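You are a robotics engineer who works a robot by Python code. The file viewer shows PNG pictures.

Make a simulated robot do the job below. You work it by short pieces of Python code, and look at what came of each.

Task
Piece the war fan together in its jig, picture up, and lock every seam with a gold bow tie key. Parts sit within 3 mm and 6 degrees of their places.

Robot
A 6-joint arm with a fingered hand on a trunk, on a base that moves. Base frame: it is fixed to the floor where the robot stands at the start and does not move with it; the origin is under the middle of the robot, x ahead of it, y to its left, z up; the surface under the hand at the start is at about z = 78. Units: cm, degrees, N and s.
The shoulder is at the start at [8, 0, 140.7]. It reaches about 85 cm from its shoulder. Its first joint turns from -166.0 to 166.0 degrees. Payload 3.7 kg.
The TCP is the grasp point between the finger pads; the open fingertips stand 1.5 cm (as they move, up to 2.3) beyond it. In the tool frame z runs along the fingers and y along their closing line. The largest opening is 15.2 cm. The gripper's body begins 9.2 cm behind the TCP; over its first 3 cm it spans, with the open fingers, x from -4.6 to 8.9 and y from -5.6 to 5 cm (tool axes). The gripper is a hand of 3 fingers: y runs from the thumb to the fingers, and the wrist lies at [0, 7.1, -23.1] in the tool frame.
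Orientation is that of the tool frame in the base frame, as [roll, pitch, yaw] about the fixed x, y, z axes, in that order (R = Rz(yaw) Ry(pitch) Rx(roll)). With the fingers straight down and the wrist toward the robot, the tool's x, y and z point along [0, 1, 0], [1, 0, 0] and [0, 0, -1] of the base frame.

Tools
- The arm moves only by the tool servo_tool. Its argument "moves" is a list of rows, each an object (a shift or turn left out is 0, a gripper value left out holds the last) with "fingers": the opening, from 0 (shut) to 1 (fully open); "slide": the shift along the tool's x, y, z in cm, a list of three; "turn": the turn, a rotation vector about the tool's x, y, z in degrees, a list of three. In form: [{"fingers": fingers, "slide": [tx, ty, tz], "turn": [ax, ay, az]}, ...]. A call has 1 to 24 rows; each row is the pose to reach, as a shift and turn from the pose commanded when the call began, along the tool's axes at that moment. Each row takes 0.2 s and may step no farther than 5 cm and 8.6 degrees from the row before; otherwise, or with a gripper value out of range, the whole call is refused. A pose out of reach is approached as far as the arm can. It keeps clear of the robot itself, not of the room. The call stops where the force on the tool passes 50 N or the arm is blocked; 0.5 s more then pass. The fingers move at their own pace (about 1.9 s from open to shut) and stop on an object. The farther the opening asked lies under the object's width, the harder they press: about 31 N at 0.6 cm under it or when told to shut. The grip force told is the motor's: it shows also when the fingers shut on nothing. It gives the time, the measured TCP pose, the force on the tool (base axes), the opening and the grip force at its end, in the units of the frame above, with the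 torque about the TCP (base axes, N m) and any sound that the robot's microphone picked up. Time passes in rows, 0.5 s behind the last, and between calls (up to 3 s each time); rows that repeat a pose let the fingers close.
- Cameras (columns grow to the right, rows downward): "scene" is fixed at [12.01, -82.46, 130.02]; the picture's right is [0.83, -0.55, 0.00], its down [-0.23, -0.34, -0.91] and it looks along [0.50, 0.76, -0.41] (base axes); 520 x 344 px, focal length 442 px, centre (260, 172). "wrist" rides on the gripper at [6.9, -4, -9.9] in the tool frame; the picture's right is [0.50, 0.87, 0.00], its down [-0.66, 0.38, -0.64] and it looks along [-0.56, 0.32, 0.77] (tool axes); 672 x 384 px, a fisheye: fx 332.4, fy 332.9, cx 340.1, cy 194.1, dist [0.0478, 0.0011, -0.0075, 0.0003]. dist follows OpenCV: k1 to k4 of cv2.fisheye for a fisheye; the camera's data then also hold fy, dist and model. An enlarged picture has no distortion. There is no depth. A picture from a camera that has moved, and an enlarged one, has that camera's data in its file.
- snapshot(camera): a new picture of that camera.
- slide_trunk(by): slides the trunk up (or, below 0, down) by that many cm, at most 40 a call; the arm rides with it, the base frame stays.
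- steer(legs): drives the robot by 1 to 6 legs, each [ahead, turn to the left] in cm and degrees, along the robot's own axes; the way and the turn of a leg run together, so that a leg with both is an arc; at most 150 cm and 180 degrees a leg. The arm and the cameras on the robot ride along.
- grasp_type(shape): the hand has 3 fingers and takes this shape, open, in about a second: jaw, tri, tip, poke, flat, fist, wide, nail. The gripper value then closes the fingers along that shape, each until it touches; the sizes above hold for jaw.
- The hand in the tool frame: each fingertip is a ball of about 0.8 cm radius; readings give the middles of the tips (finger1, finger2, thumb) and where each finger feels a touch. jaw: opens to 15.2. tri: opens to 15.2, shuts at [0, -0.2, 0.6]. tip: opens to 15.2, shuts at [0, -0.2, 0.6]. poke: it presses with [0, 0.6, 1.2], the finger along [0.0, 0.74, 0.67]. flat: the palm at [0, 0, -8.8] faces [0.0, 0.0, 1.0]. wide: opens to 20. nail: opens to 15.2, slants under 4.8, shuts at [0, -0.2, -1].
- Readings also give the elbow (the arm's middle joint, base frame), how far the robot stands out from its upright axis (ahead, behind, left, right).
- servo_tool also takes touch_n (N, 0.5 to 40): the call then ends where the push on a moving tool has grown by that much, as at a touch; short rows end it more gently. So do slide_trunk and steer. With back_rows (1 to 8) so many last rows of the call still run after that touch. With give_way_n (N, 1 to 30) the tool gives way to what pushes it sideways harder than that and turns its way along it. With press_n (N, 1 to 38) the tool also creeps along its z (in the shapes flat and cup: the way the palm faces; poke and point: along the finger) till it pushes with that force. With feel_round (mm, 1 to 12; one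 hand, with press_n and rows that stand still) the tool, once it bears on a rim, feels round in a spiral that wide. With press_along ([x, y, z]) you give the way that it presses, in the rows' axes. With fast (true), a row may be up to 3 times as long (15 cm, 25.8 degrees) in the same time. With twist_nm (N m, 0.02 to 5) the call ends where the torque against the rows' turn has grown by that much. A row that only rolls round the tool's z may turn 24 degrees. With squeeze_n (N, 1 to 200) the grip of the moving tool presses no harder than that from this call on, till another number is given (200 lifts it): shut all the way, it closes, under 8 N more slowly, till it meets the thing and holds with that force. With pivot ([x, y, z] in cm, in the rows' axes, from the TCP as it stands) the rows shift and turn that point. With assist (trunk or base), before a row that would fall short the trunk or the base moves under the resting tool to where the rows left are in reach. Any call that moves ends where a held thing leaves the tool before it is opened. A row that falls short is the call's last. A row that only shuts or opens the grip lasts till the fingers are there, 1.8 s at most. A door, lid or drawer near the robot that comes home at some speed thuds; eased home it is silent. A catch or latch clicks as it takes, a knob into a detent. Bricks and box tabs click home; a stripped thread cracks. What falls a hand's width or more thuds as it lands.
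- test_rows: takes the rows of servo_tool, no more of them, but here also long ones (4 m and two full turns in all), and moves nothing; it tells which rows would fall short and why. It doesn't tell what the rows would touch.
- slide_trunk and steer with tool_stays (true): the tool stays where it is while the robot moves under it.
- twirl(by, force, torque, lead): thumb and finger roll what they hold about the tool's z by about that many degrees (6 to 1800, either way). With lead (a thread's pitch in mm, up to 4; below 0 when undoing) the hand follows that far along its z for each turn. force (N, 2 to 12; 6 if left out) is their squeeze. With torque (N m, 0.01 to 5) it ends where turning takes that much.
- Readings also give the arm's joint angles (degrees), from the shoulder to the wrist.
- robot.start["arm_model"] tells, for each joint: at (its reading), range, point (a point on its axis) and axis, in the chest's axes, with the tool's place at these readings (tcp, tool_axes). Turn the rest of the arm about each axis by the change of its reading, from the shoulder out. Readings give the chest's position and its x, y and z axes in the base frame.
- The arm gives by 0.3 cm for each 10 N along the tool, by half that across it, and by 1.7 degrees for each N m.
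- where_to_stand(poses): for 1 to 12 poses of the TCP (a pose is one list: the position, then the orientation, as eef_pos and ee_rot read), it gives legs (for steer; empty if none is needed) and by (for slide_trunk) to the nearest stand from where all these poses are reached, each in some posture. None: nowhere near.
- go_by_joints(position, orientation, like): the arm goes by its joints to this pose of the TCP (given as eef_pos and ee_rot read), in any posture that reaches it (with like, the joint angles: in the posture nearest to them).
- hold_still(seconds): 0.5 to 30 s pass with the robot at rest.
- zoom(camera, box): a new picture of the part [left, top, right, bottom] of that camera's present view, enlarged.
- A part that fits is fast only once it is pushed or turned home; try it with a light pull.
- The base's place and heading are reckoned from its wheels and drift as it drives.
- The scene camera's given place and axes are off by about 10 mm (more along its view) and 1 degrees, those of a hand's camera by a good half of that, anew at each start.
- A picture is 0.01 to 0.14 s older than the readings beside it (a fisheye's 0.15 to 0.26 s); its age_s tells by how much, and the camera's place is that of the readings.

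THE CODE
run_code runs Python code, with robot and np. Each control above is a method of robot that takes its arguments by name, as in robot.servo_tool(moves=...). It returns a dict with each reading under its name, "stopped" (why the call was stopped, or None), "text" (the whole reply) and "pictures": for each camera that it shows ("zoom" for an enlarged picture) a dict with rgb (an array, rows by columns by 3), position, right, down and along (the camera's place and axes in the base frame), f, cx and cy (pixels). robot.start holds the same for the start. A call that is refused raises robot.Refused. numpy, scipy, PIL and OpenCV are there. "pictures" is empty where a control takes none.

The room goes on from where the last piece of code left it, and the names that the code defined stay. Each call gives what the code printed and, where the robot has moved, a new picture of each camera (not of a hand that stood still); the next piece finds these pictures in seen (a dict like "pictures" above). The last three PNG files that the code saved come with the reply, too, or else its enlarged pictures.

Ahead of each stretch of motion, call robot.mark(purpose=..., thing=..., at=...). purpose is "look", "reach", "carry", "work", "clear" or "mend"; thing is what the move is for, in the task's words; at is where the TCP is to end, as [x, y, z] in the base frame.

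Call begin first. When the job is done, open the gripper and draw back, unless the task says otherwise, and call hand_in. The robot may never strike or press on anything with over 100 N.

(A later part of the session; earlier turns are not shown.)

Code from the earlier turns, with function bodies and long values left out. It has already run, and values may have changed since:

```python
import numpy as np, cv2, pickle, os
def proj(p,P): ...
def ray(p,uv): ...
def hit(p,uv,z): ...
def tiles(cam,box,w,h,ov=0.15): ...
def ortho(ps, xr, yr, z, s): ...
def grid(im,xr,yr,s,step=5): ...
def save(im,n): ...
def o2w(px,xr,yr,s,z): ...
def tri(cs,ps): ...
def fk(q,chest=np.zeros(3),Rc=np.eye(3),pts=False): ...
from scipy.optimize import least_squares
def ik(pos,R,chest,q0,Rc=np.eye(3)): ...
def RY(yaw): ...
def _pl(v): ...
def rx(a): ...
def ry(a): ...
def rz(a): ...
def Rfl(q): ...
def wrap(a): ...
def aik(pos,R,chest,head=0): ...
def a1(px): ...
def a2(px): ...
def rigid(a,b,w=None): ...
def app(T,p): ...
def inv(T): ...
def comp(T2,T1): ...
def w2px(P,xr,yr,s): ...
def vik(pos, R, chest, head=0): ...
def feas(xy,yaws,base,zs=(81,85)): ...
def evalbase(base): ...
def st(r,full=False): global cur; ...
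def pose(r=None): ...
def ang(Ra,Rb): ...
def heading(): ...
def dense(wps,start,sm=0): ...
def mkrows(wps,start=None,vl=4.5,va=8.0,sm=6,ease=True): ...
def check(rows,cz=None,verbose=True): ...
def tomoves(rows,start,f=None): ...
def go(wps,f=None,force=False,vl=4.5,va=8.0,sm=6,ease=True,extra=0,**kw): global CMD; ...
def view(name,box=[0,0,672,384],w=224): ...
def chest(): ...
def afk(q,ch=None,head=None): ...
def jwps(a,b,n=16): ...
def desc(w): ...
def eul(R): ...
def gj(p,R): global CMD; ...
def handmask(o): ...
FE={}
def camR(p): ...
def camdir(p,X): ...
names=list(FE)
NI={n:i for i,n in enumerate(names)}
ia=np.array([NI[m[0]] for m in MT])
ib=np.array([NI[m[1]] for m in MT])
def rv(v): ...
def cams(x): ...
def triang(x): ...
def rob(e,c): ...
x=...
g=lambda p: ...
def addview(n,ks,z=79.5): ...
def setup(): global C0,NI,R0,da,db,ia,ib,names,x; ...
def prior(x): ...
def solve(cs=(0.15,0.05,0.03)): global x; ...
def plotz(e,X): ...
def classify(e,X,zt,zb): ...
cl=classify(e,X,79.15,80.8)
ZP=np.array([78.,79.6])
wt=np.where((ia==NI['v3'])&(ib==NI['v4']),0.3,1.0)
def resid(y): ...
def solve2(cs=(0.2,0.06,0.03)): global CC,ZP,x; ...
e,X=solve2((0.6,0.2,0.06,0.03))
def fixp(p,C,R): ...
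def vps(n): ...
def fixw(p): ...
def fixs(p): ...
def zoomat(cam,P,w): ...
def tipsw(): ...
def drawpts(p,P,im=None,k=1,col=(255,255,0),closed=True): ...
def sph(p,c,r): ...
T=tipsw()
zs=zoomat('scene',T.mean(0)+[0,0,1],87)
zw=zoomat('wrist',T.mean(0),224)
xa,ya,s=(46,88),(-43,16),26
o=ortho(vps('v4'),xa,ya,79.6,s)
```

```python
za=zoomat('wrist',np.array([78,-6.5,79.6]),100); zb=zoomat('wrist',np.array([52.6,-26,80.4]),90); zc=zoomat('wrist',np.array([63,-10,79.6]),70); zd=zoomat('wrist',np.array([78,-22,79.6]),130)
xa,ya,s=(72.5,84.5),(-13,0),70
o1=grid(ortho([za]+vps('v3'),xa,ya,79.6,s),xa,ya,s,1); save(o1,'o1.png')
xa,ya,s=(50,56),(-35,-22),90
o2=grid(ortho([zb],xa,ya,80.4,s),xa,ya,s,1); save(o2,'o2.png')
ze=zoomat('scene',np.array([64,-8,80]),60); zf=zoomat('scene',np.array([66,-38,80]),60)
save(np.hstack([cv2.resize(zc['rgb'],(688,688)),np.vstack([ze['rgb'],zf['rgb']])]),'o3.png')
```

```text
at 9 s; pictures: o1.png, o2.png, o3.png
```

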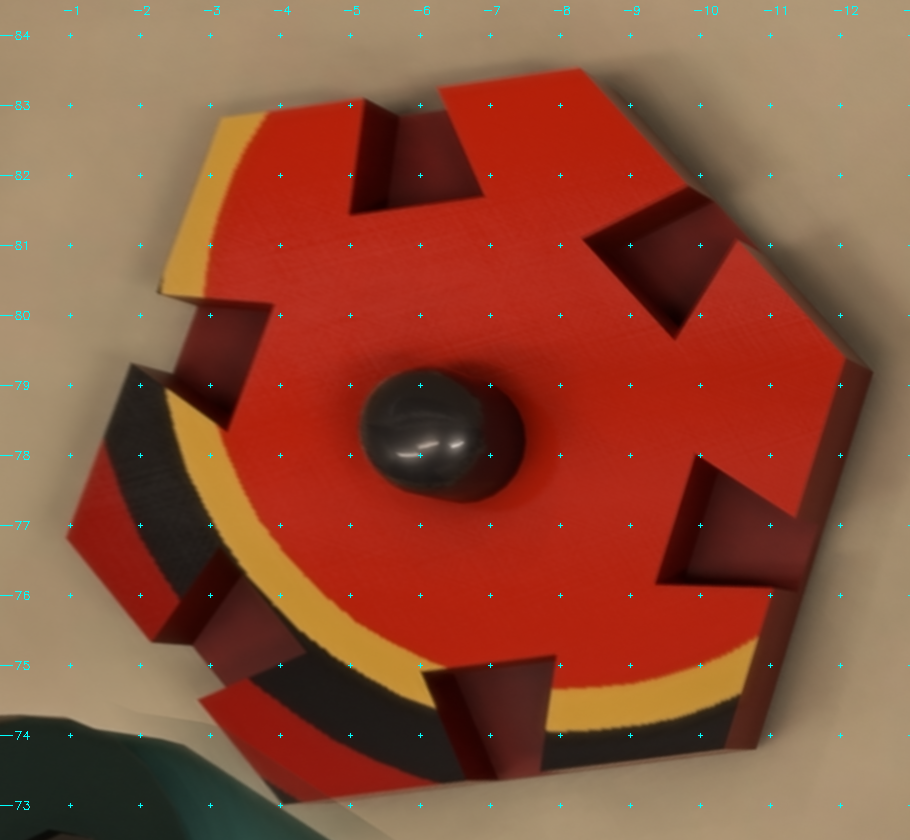

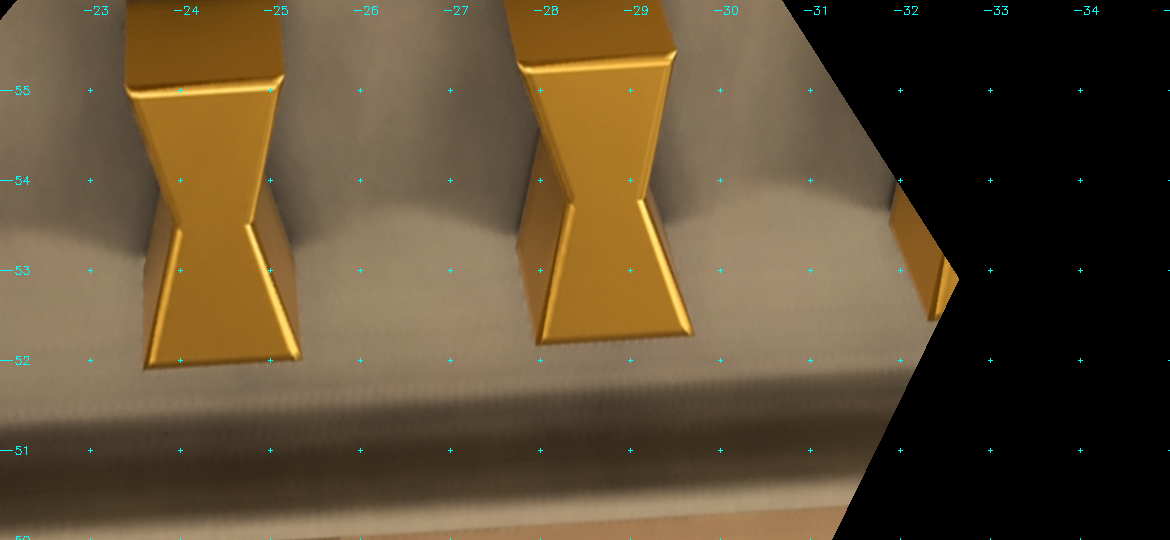

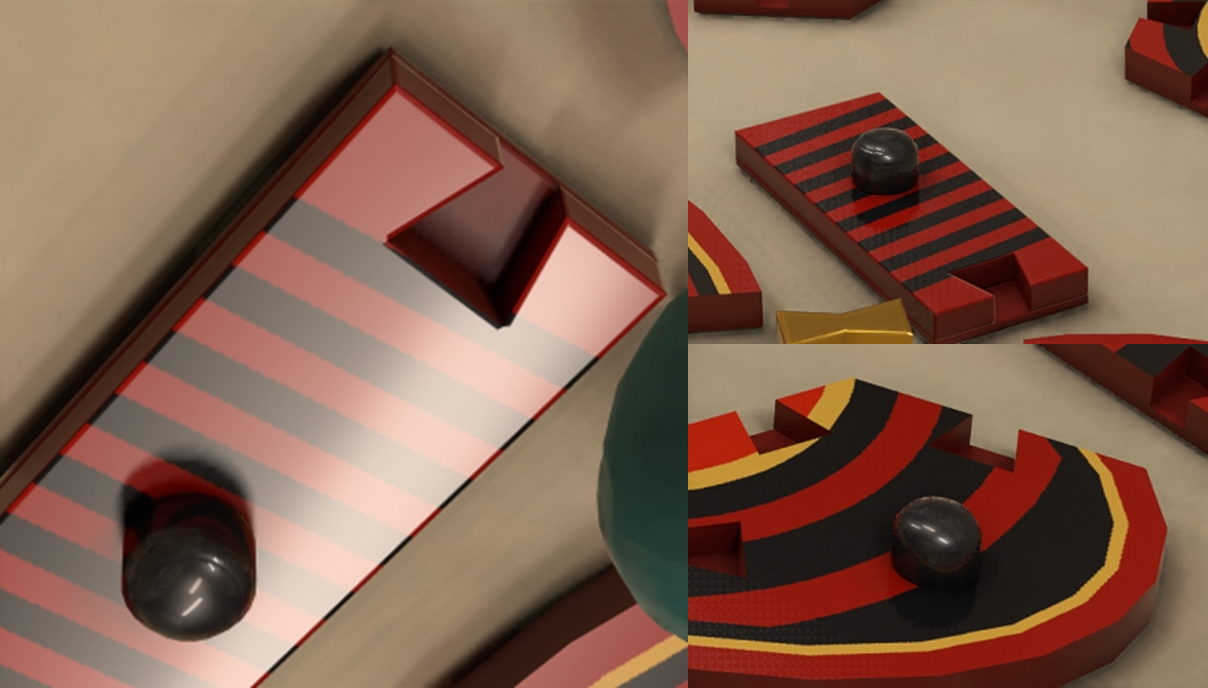

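```python
from scipy.ndimage import gaussian_filter1d, map_coordinates, median_filter
def sample(ps,P):
    # colour at world points P from the best (sharpest) tile; returns colours, valid
    sh=P.shape[:-1]; P=P.reshape(-1,3); acc=np.zeros((len(P),3));W=np.zeros(len(P))
    for p in ps:
        uv=proj(p,P)-0.5; h,w=p['rgb'].shape[:2]
        m=np.minimum(np.minimum(uv[:,0],w-1-uv[:,0]),np.minimum(uv[:,1],h-1-uv[:,1])).clip(0,40)*(p['f']/1000)**4
        k=m>0
        if not k.any(): continue
        c=np.stack([map_coordinates(p['rgb'][...,i],[uv[k,1],uv[k,0]],order=1,output=np.float32) for i in range(3)],1)
        acc[k]+=c*m[k,None];W[k]+=m[k]
    c=acc/np.maximum(W,1e-9)[:,None]; ok=(W>0)&~(c[:,1]>c[:,0]+8)
    return c.reshape(sh+(3,)),ok.reshape(sh)
def a3(px): return o2w(px,(46,88),(-43,16),26,79.6)[:2]
INIT={'B':([(497,134),(631,117),(728,228),(695,365),(527,388),(441,290)],[]),
'A':([(28,306),(265,339),(324,505),(228,587)],[(219,570),(185,558),(148,550),(100,522),(62,480),(35,425),(25,370)]),
'C':([(657,805),(554,990),(409,992),(313,807)],[(400,785),(470,779),(545,780),(600,787)]),
'D':([(981,393),(866,348),(833,199),(990,59)],[(1030,92),(1065,135),(1088,180),(1096,232),(1088,290),(1060,335),(1020,370)]),
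'E':([(1504,369),(1265,354),(1203,242),(1312,33)],[(1360,68),(1402,106),(1419,94),(1484,194),(1467,203),(1488,250),(1502,310)]),
'F':([(1121,527),(1155,692),(1028,798),(812,702)],[(855,636),(900,598),(950,580),(1000,574),(1050,579),(1082,583),(1100,558)]),
'G':([(1394,772),(1237,634),(1267,502),(1425,436)],[(1465,463),(1495,505),(1507,550),(1505,615),(1480,675),(1440,725)]),
'H':([(470,580),(764,613),(751,727),(457,697)],[])}
# all polygons run clockwise seen from above
PK=dict(m=1.09,b=1.94,d=1.56)
MOD={}
for k,(c,o) in INIT.items():
    V=np.array([a3(p) for p in c+o]); n=len(V)
    pk={'B':range(6),'H':[1],'E':[0,1,2,6]}.get(k,range(3))
    MOD[k]=dict(V=V,pk={i:0.0 for i in pk})
def segs(M):
    V=M['V'];n=len(V);S=[]
    for i in range(n):
        a,b=V[i],V[(i+1)%n]
        if i in M['pk']:
            t=(b-a)/np.linalg.norm(b-a); ni=np.array([t[1],-t[0]]); c=(a+b)/2+t*M['pk'][i]
            q=[a,c-t*PK['m']/2,c-t*PK['b']/2+ni*PK['d'],c+t*PK['b']/2+ni*PK['d'],c+t*PK['m']/2,b]
            S+=[(q[j],q[j+1]) for j in range(5)]
        else: S.append((a,b))
    return np.array(S)
def poly(M): return segs(M)[:,0]
def z3(P,z): P=np.asarray(P,float); return np.concatenate([P,np.full(P.shape[:-1]+(1,),z)],-1)
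def edgepts(S,step=0.12,mar=0.12):
    I=[];U=[]
    for i,(a,b) in enumerate(S):
        L=np.linalg.norm(b-a)
        if L>2*mar+0.05:
            u=np.linspace(mar,L-mar,max(2,int((L-2*mar)/step)))/L; I+=[i]*len(u);U+=list(u)
    return np.array(I),np.array(U)
def ptsn(S,I,U):
    t=S[I,1]-S[I,0]; P=S[I,0]+t*U[:,None]; t=t/np.linalg.norm(t,axis=1,keepdims=True)
    return P,np.stack([-t[:,1],t[:,0]],1)   # outward normal
def findedge(ps,P3,N3,w,sig=0.02,ds=0.01,thr=1.0):
    o=np.arange(-w-0.06,w+0.0601,ds); T3=np.cross(N3,[0,0,1.])
    c=0;ok=True
    for dt in (-0.035,0,0.035):
        ci,oi=sample(ps,P3[:,None]+T3[:,None]*dt+N3[:,None]*o[None,:,None]); c=c+ci/3; ok=ok&oi
    c=np.sqrt(c.clip(0))*16
    g=np.linalg.norm(gaussian_filter1d(c,sig/ds,axis=1,order=1),axis=2)*0.01/ds; k=int(round(0.06/ds)); g=g[:,k:-k];o=o[k:-k]
    j=(g*np.exp(-0.5*(o/w)**2)).argmax(1); jj=j.clip(1,len(o)-2); r=np.arange(len(j))
    a,b,c_=g[r,jj-1],g[r,jj],g[r,jj+1]; d=(0.5*(a-c_)/np.minimum(a-2*b+c_,-1e-6)).clip(-1,1)
    return o[jj]+d*ds,b,ok.all(1)&(j==jj)&(b>thr)&(b>=a)&(b>=c_)
def fitmodel(k,views,z=79.6,ws=(0.2,0.12,0.08),pk=False):
    M=MOD[k]
    for w in ws:
        S=segs(M);I,U=edgepts(S);P,N=ptsn(S,I,U); obs=[]
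        for ps in views:
            off,g,ok=findedge(ps,z3(P,z),z3(N,0),w)
            d=ps[0]['position']-z3(P,z); dist=np.linalg.norm(d,axis=1); lean=(d[:,:2]*N).sum(1)/d[:,2]
            wt_=np.minimum(g/5,1)*np.minimum(1,max(p['f'] for p in ps)/dist/35)/np.sqrt(1+lean**2)
            ok&=~((lean>-0.01)&(lean<(w+0.06)/0.9))   # the foot of the wall would lie in the window
            obs.append((np.where(ok)[0],(P+N*off[:,None])[ok],wt_[ok]))
        J=np.concatenate([o[0] for o in obs]);Q=np.concatenate([o[1] for o in obs]);W=np.concatenate([o[2] for o in obs])
        ks=list(M['pk']); y0=np.r_[M['V'].ravel(),[M['pk'][i] for i in ks]]; n=M['V'].size
        def mk(y): return dict(V=y[:n].reshape(-1,2),pk=dict(zip(ks,y[n:])))
        def res(y):
            P,N=ptsn(segs(mk(y)),I[J],U[J]); return ((Q-P)*N).sum(1)
        y=least_squares(lambda y:np.r_[W*rob(res(y),w/4),(y-y0)/0.15*0.5],y0).x; M.update(mk(y))
    e=res(y); return np.median(np.abs(e)),len(e),(I[J],e,W)
VW={n:vps(n) for n in names}
for k in MOD:
    r=fitmodel(k,[VW[n] for n in ('s','v1','v2','v3','v4','scene')]); V=MOD[k]['V']
    print(k,round(r[0],3),r[1],{i:round(t,2) for i,t in MOD[k]['pk'].items()},np.linalg.norm(np.roll(V,-1,0)-V,axis=1).round(2))
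def over(ps,polys,xa,ya,s,z,col=(0,255,255)):
    o=ortho(ps,xa,ya,z,s)
    for P in polys: cv2.polylines(o,[(w2px(P,xa,ya,s)*16).round().astype(np.int32)],True,col,1,cv2.LINE_AA,4)
    return o
save(over(VW['scene'],[poly(M) for M in MOD.values()],(48,88),(-44,16),30,79.6),'o1.png')
```

```text
B 0.011 649 {0: np.float64(-0.01), 1: np.float64(-0.01), 2: np.float64(0.02), 3: np.float64(-0.05), 4: np.float64(0.03), 5: np.float64(0.02)} [5.12 5.56 5.59 6.72 4.95 6.4 ]
A 0.008 614 {0: np.float64(0.05), 1: np.float64(-0.12), 2: np.float64(-0.14)} [9.21 7.1  4.44 0.69 0.94 2.11 1.98 2.04 2.21 2.18 2.89]
C 0.006 744 {0: np.float64(0.01), 1: np.float64(-0.0), 2: np.float64(0.03)} [8.17 5.54 8.11 3.08 2.92 3.03 2.53 1.99]
D 0.009 487 {0: np.float64(-0.01), 1: np.float64(-0.01), 2: np.float64(-0.05)} [4.73 5.94 8.09 1.32 2.31 2.2  2.2  2.18 1.93 1.89 2.2 ]
E 0.009 366 {0: np.float64(0.04), 1: np.float64(0.02), 2: np.float64(0.0), 6: np.float64(0.04)} [9.1  4.98 9.09 1.9  2.52 0.76 4.62 0.73 2.2  2.28 2.14]
F 0.009 878 {0: np.float64(-0.02), 1: np.float64(0.01), 2: np.float64(-0.04)} [6.42 6.45 9.28 3.08 2.4  1.82 2.05 1.96 0.97 1.25 1.58]
G 0.009 354 {0: np.float64(-0.03), 1: np.float64(-0.0), 2: np.float64(-0.02)} [8.15 5.17 6.7  2.08 1.92 1.81 2.1  2.33 2.67 2.66]
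H 0.01 1064 {1: np.float64(0.04)} [11.35  4.44 11.26  4.44]
at 9 s; pictures: o1.png
```

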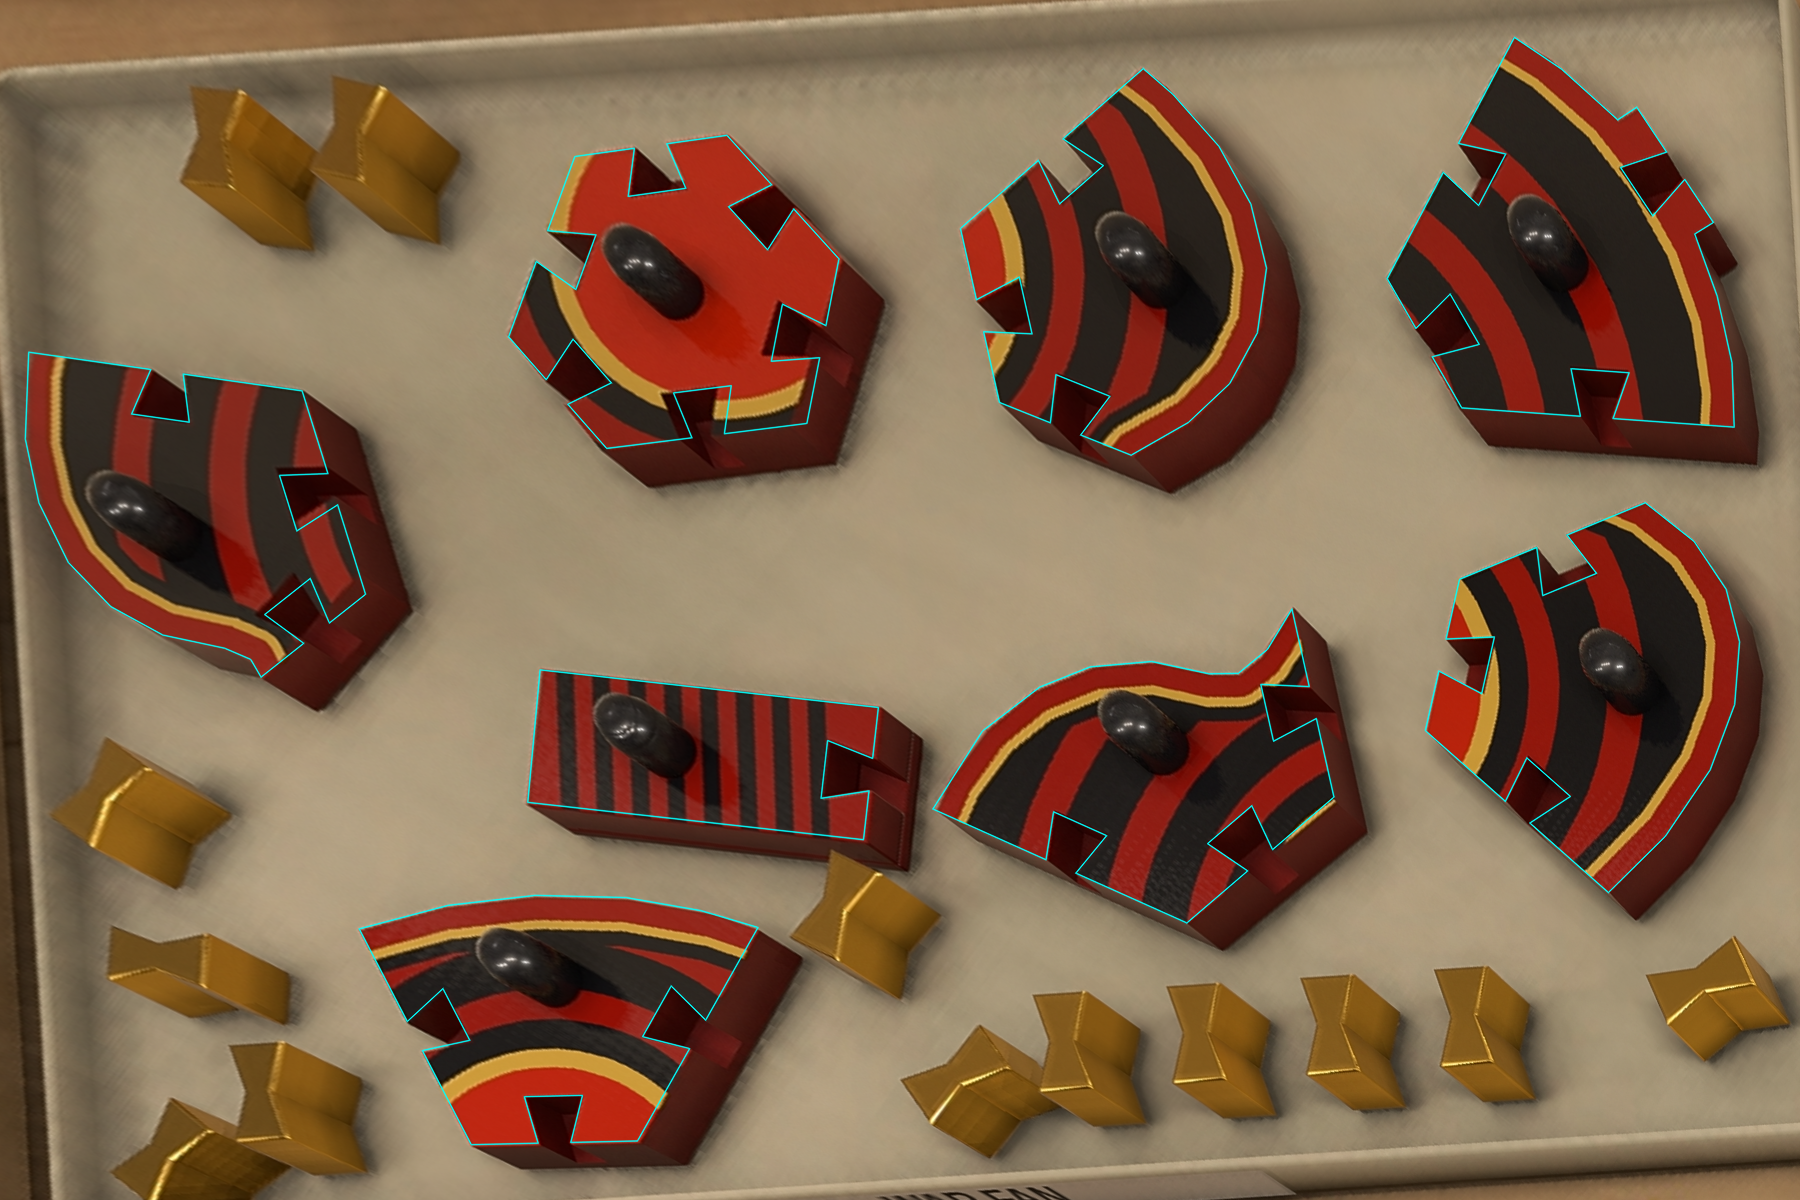

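```python
xa,ya,s=(63,78),(1,17),45
save(np.hstack([grid(over(VW[n],[poly(MOD['A'])],xa,ya,s,79.6),xa,ya,s,2) for n in ('s','v0')]),'o1.png')
xa,ya,s=(30,77),(18,51),24
save(np.hstack([grid(ortho(VW[n],xa,ya,80.4,s),xa,ya,s,5) for n in ('v2','v1')]),'o2.png')
```

```text
at 9 s; pictures: o1.png, o2.png
```

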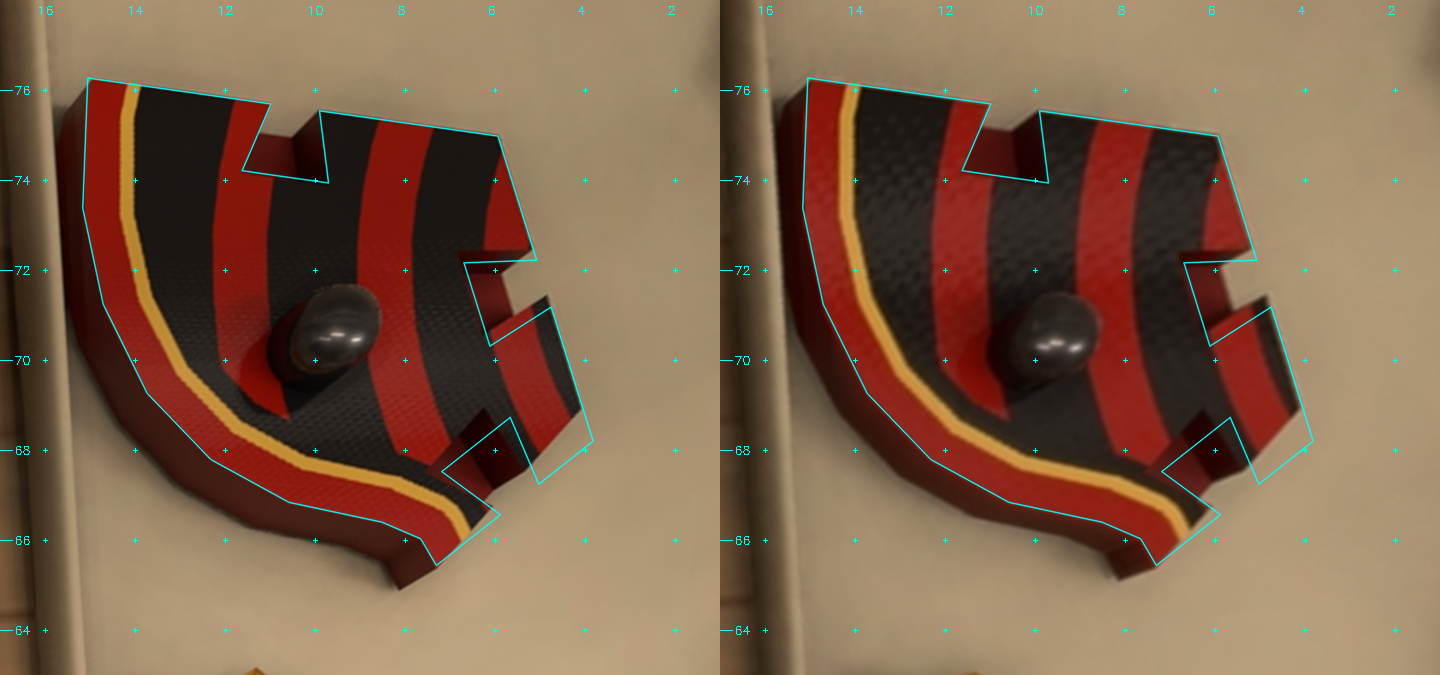

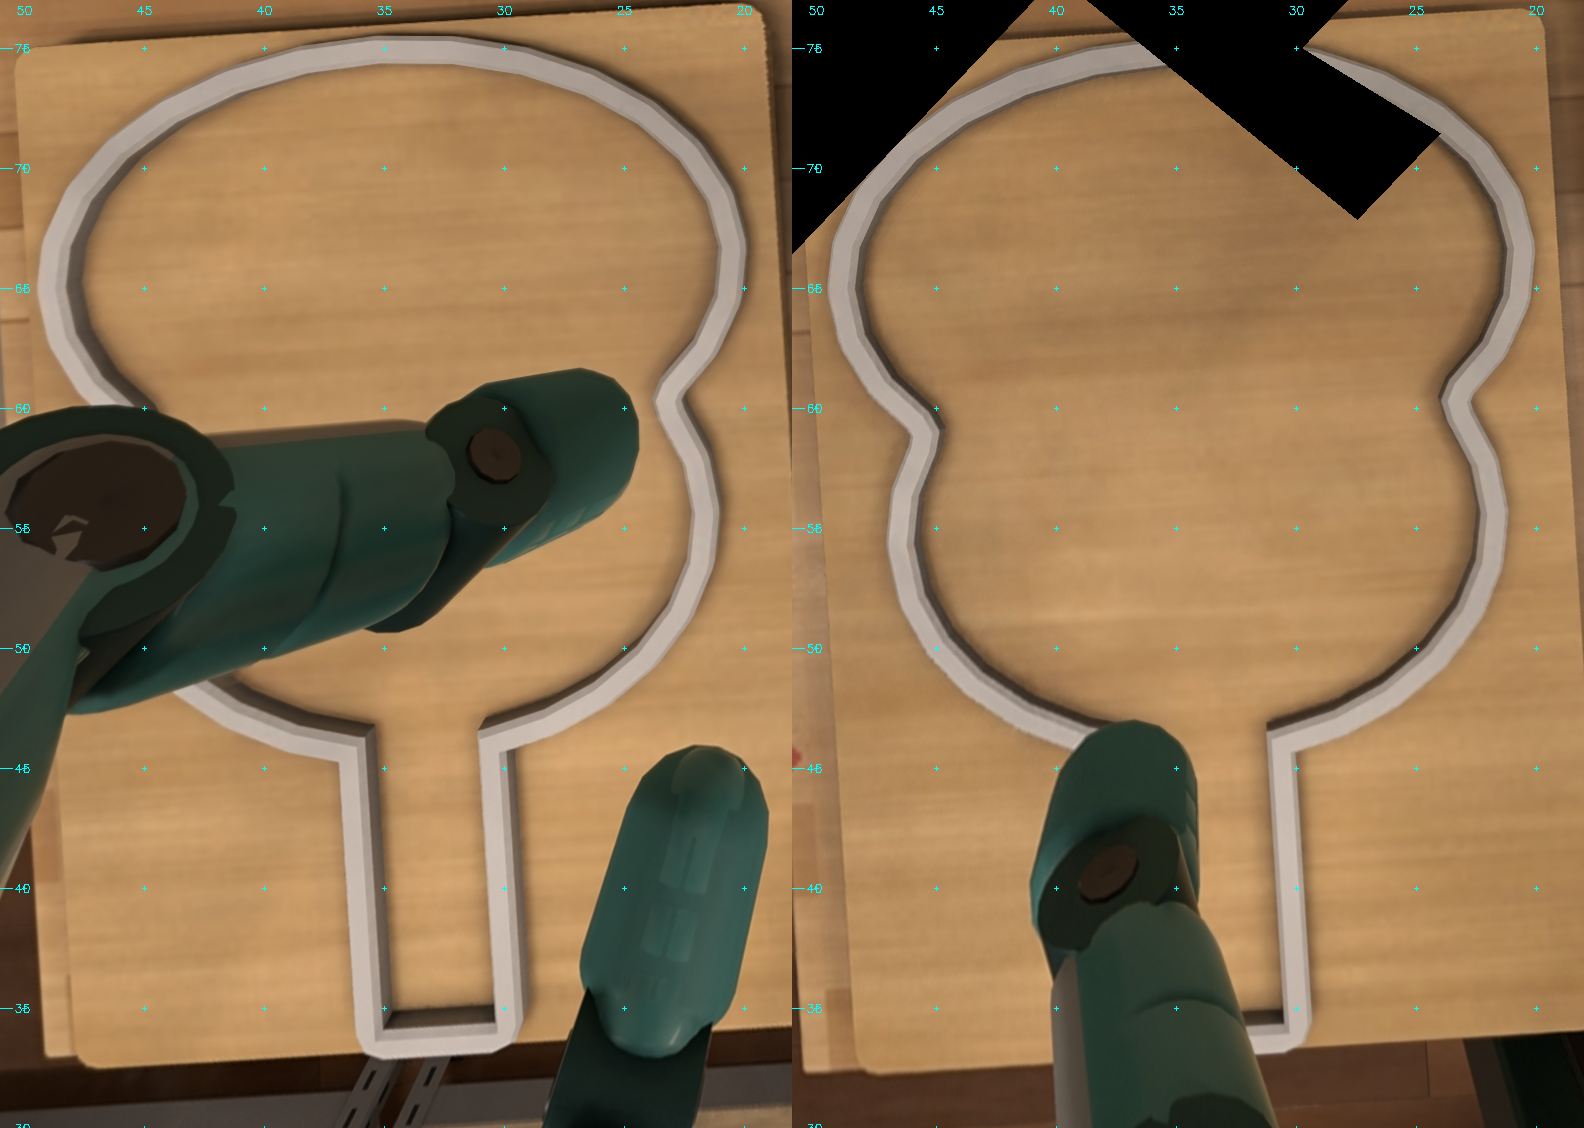

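```python
MOD['A']['V'][2]=o2w((582,408),(63,78),(1,17),45,0)[:2]; MOD['A']['pk']={0:0.,1:0.,2:0.}
print(fitmodel('A',[VW[n] for n in ('s','v0','v1','v2','v3','v4','scene')])[:2],MOD['A']['pk']); V=MOD['A']['V']; print(np.linalg.norm(np.roll(V,-1,0)-V,axis=1).round(2))
xa,ya,s=(32,48),(27,39),60
save(np.hstack([grid(ortho(VW[n],xa,ya,80.1,s),xa,ya,s,1) for n in ('v2','v1')]),'o1.png')
xa,ya,s=(55,70),(19,28),60
save(np.hstack([grid(ortho(VW[n],xa,ya,80.1,s),xa,ya,s,1) for n in ('v2','s','scene')]),'o2.png')
```

```text
(np.float64(0.00787962067168955), 865) {0: np.float64(0.0799299549525408), 1: np.float64(-0.0002701471425198036), 2: np.float64(-0.02436401559150307)}
[9.27 6.31 4.82 0.71 0.97 2.14 2.   1.95 2.1  2.13 3.13]
at 9 s; pictures: o1.png, o2.png
```

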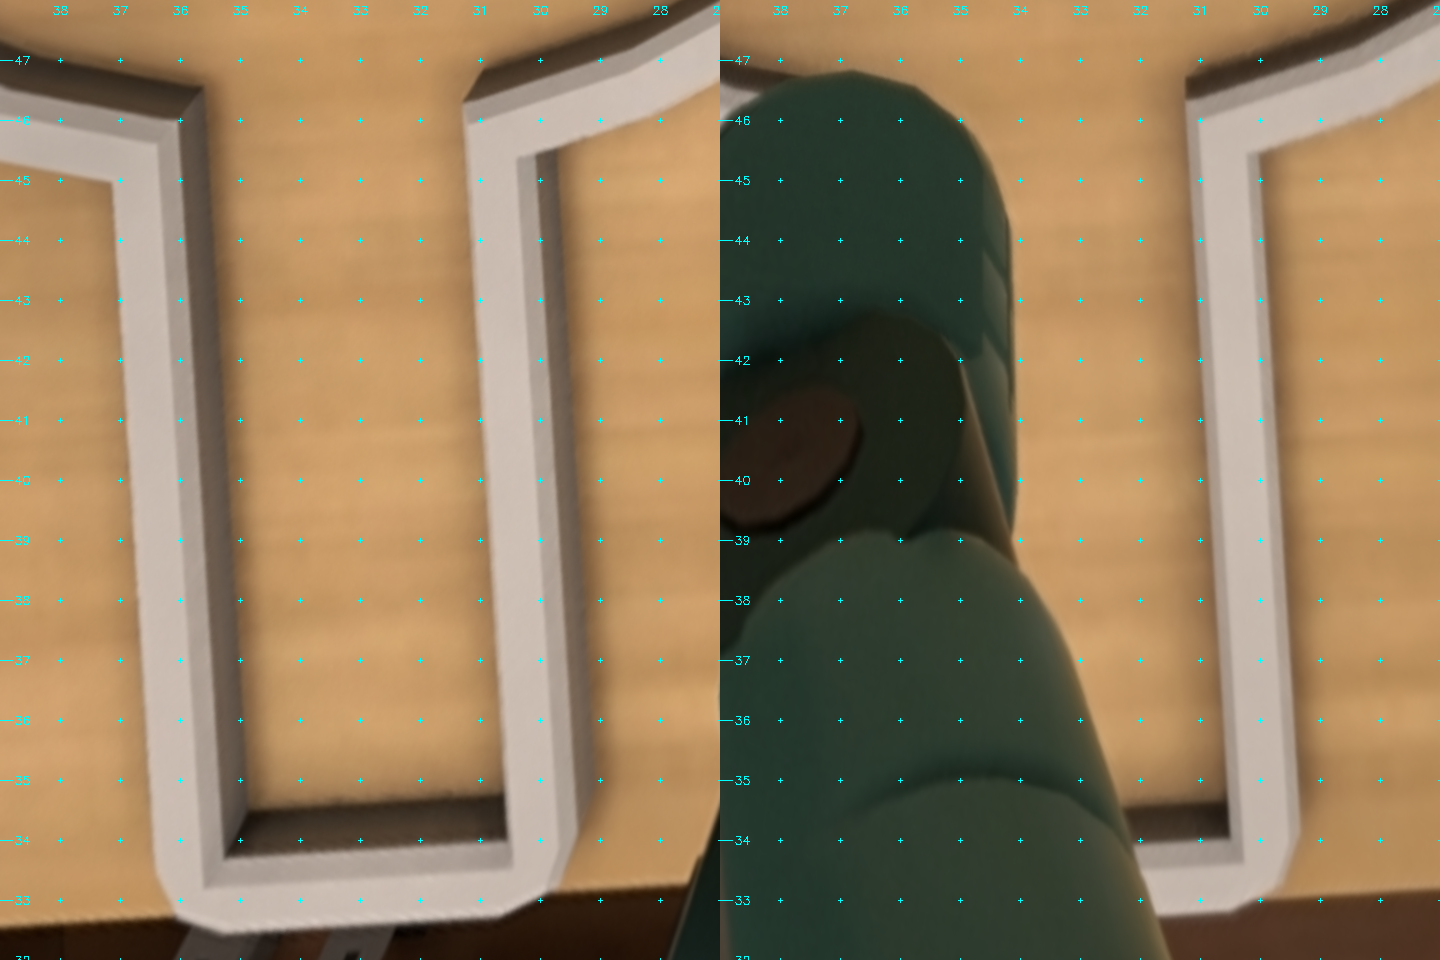

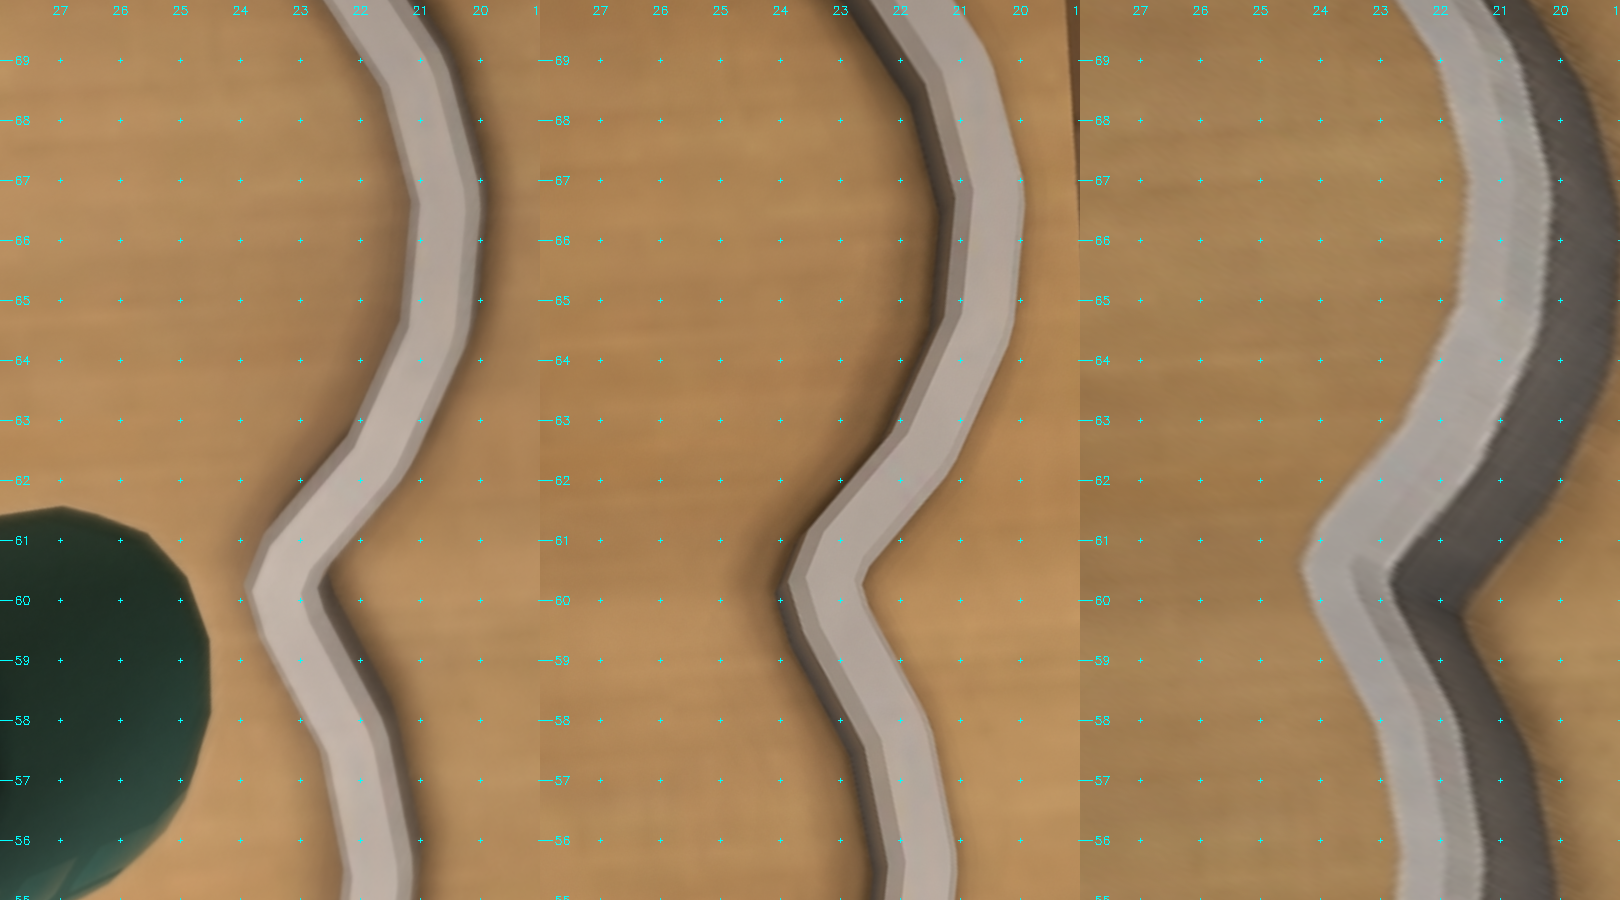

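```python
def pocket(k,i):
    V=MOD[k]['V'];a,b=V[i],V[(i+1)%len(V)]; t=(b-a)/np.linalg.norm(b-a)
    return (a+b)/2+t*MOD[k]['pk'][i],t,a,b
SEAMS=[('B',1,'C',1),('B',2,'D',1),('B',3,'A',1),('B',4,'E',1),('B',5,'F',1),('B',0,'G',1),
       ('C',2,'G',0),('C',0,'D',2),('D',0,'A',2),('A',0,'E',2),('E',0,'F',2),('F',0,'G',2),('E',6,'H',1)]
KS='ABCDEFGH'
TT={'B':np.zeros(3)}
for a,i,b,j in SEAMS[:6]+SEAMS[-1:]:
    ca,ta,_,_=pocket(a,i); cb,tb,_,_=pocket(b,j); TT[b]=comp(TT[a],rigid([cb-tb,cb+tb],[ca+ta,ca-ta]))
for a,i,b,j in SEAMS:
    print(a,b,(app(TT[a],pocket(a,i)[0])-app(TT[b],pocket(b,j)[0])).round(2),end='; ')
```

```text
B C [0. 0.]; B D [0. 0.]; B A [ 0. -0.]; B E [0. 0.]; B F [0. 0.]; B G [-0. -0.]; C G [-0.04 -0.03]; C D [-0.54 -0.14]; D A [ 0.03 -0.32]; A E [ 0.03 -0.16]; E F [-0.13 -0.06]; F G [ 0.03 -0.18]; E H [ 0. -0.];
at 9 s; pictures: none, as the robot has not moved
```

```python
def seamres(T,g):
    r=[]
    for a,i,b,j in SEAMS:
        ca,ta,a0,a1_=pocket(a,i); cb,tb,b0,b1=pocket(b,j)
        ca=app(T[a],ca);cb=app(T[b],cb); ta=rz(T[a][2])[:2,:2]@ta; tb=rz(T[b][2])[:2,:2]@tb; n=np.array([-ta[1],ta[0]])
        r.append([(cb-ca)@n-g,(cb-ca)@ta,-(tb@n)*np.linalg.norm(a1_-a0)/3])
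    return np.array(r)
def mkT(y):
    T={'B':np.zeros(3)}
    for i,k in enumerate('ACDEFGH'): T[k]=y[3*i:3*i+3]
    return T
y=least_squares(lambda y:seamres(mkT(y),y[-1]).ravel(),np.r_[np.concatenate([TT[k] for k in 'ACDEFGH']),0.1]).x
TT=mkT(y); GAP=y[-1]; print('gap',GAP); print(seamres(TT,GAP).round(3).T)
# outline, clockwise
def outer(k,T): V=MOD[k]['V']; return app(T[k],np.vstack([V[3:],V[:1]]))
Eo=outer('E',TT); Hh=app(TT['H'],MOD['H']['V'])
OUT=np.vstack([outer(k,TT)[1:-1] for k in 'CDA']+[Eo[1:3],Hh[[3,0]],Eo[5:-1]]+[outer(k,TT)[1:-1] for k in 'FG'])
TJ=rigid(np.vstack([Hh[[3,0]],Eo[[2,5]]]),[[34.1,30.65],[33.85,35.15],[46.4,31.35],[46.1,35.95]]); print(TJ)
TN={k:comp(TJ,TT[k]) for k in KS}
xa,ya,s=(31,77),(18,51),26
save(over(VW['v1'],[app(TN[k],poly(MOD[k])) for k in KS],xa,ya,s,80.22),'o1.png')
```

```text
gap 0.2647997436095483
[[ 0.078 -0.033  0.012 -0.021  0.003  0.007 -0.024 -0.029 -0.007  0.048
  -0.01  -0.023  0.   ]
 [ 0.002  0.022  0.043 -0.039 -0.01  -0.017  0.025 -0.035  0.021 -0.012
  -0.009  0.005  0.   ]
 [ 0.045 -0.135  0.01   0.008  0.066  0.008 -0.014  0.025 -0.057  0.085
  -0.037 -0.013 -0.   ]]
[  4.34981032 -19.80723413  48.45940293]
at 9 s; pictures: o1.png
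```

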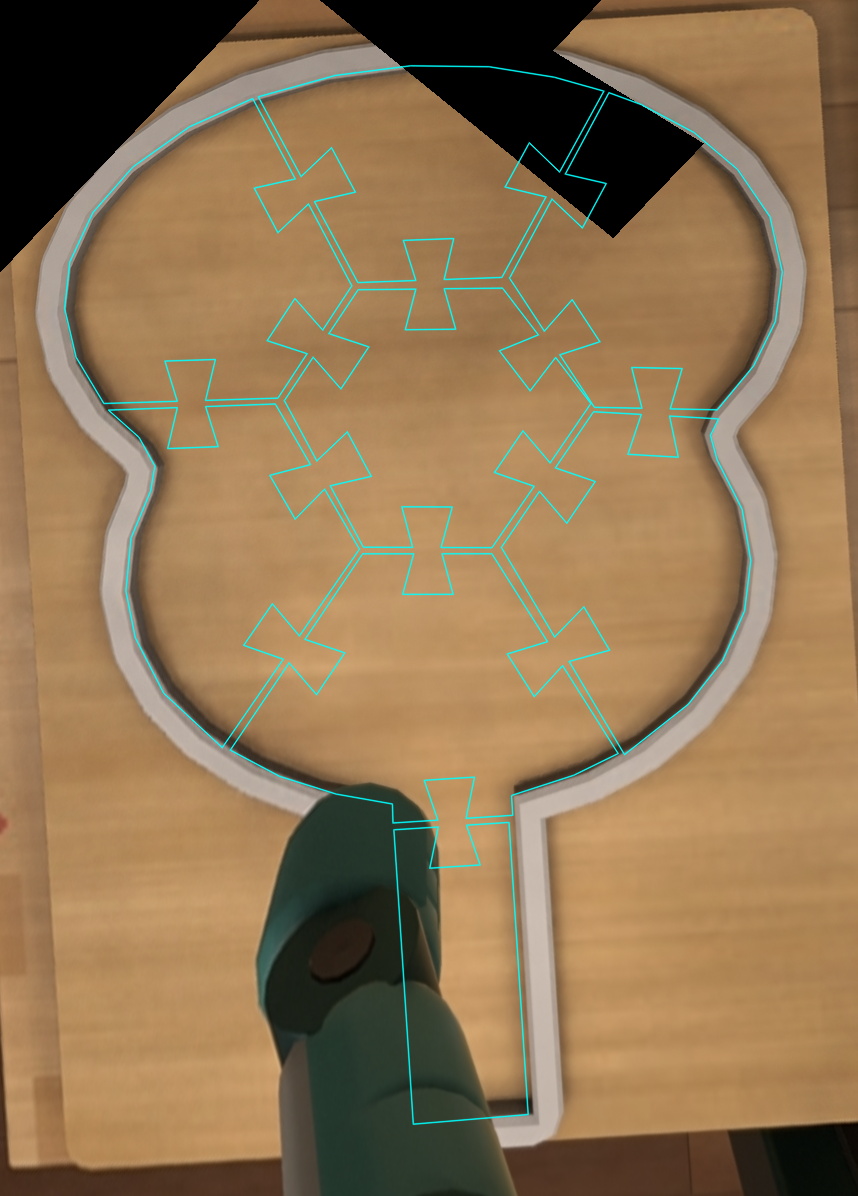

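```python
MOD['B']['V']=np.array([o2w(p,(72.5,84.5),(-13,0),70,0)[:2] for p in [(221,117),(582,68),(843,355),(726,745),(283,803),(66,537)]]); MOD['B']['pk']={i:0. for i in range(6)}
print(fitmodel('B',[VW[n] for n in ('s','v3','v4','scene')],ws=(0.1,0.07))[:2],MOD['B']['pk']); V=MOD['B']['V']; print(np.linalg.norm(np.roll(V,-1,0)-V,axis=1).round(2))
save(over(VW['v3'],[poly(MOD[k]) for k in KS],(72,87),(-28,0),60,79.6),'o1.png')
save(over(VW['v3'],[poly(MOD[k]) for k in KS],(48,69),(-30,5),50,79.6),'o2.png')
save(over(VW['scene'],[poly(MOD[k]) for k in KS],(57,88),(-44,-29),45,79.6),'o3.png')
```

```text
(np.float64(0.007357163628125416), 621) {0: np.float64(0.008177536038764904), 1: np.float64(0.022056450407107048), 2: np.float64(-0.06328941245575694), 3: np.float64(-0.04966063589822512), 4: np.float64(-0.00895709474704252), 5: np.float64(0.010892688293167259)}
[5.17 5.59 5.78 6.35 4.77 6.37]
at 9 s; pictures: o1.png, o2.png, o3.png
```

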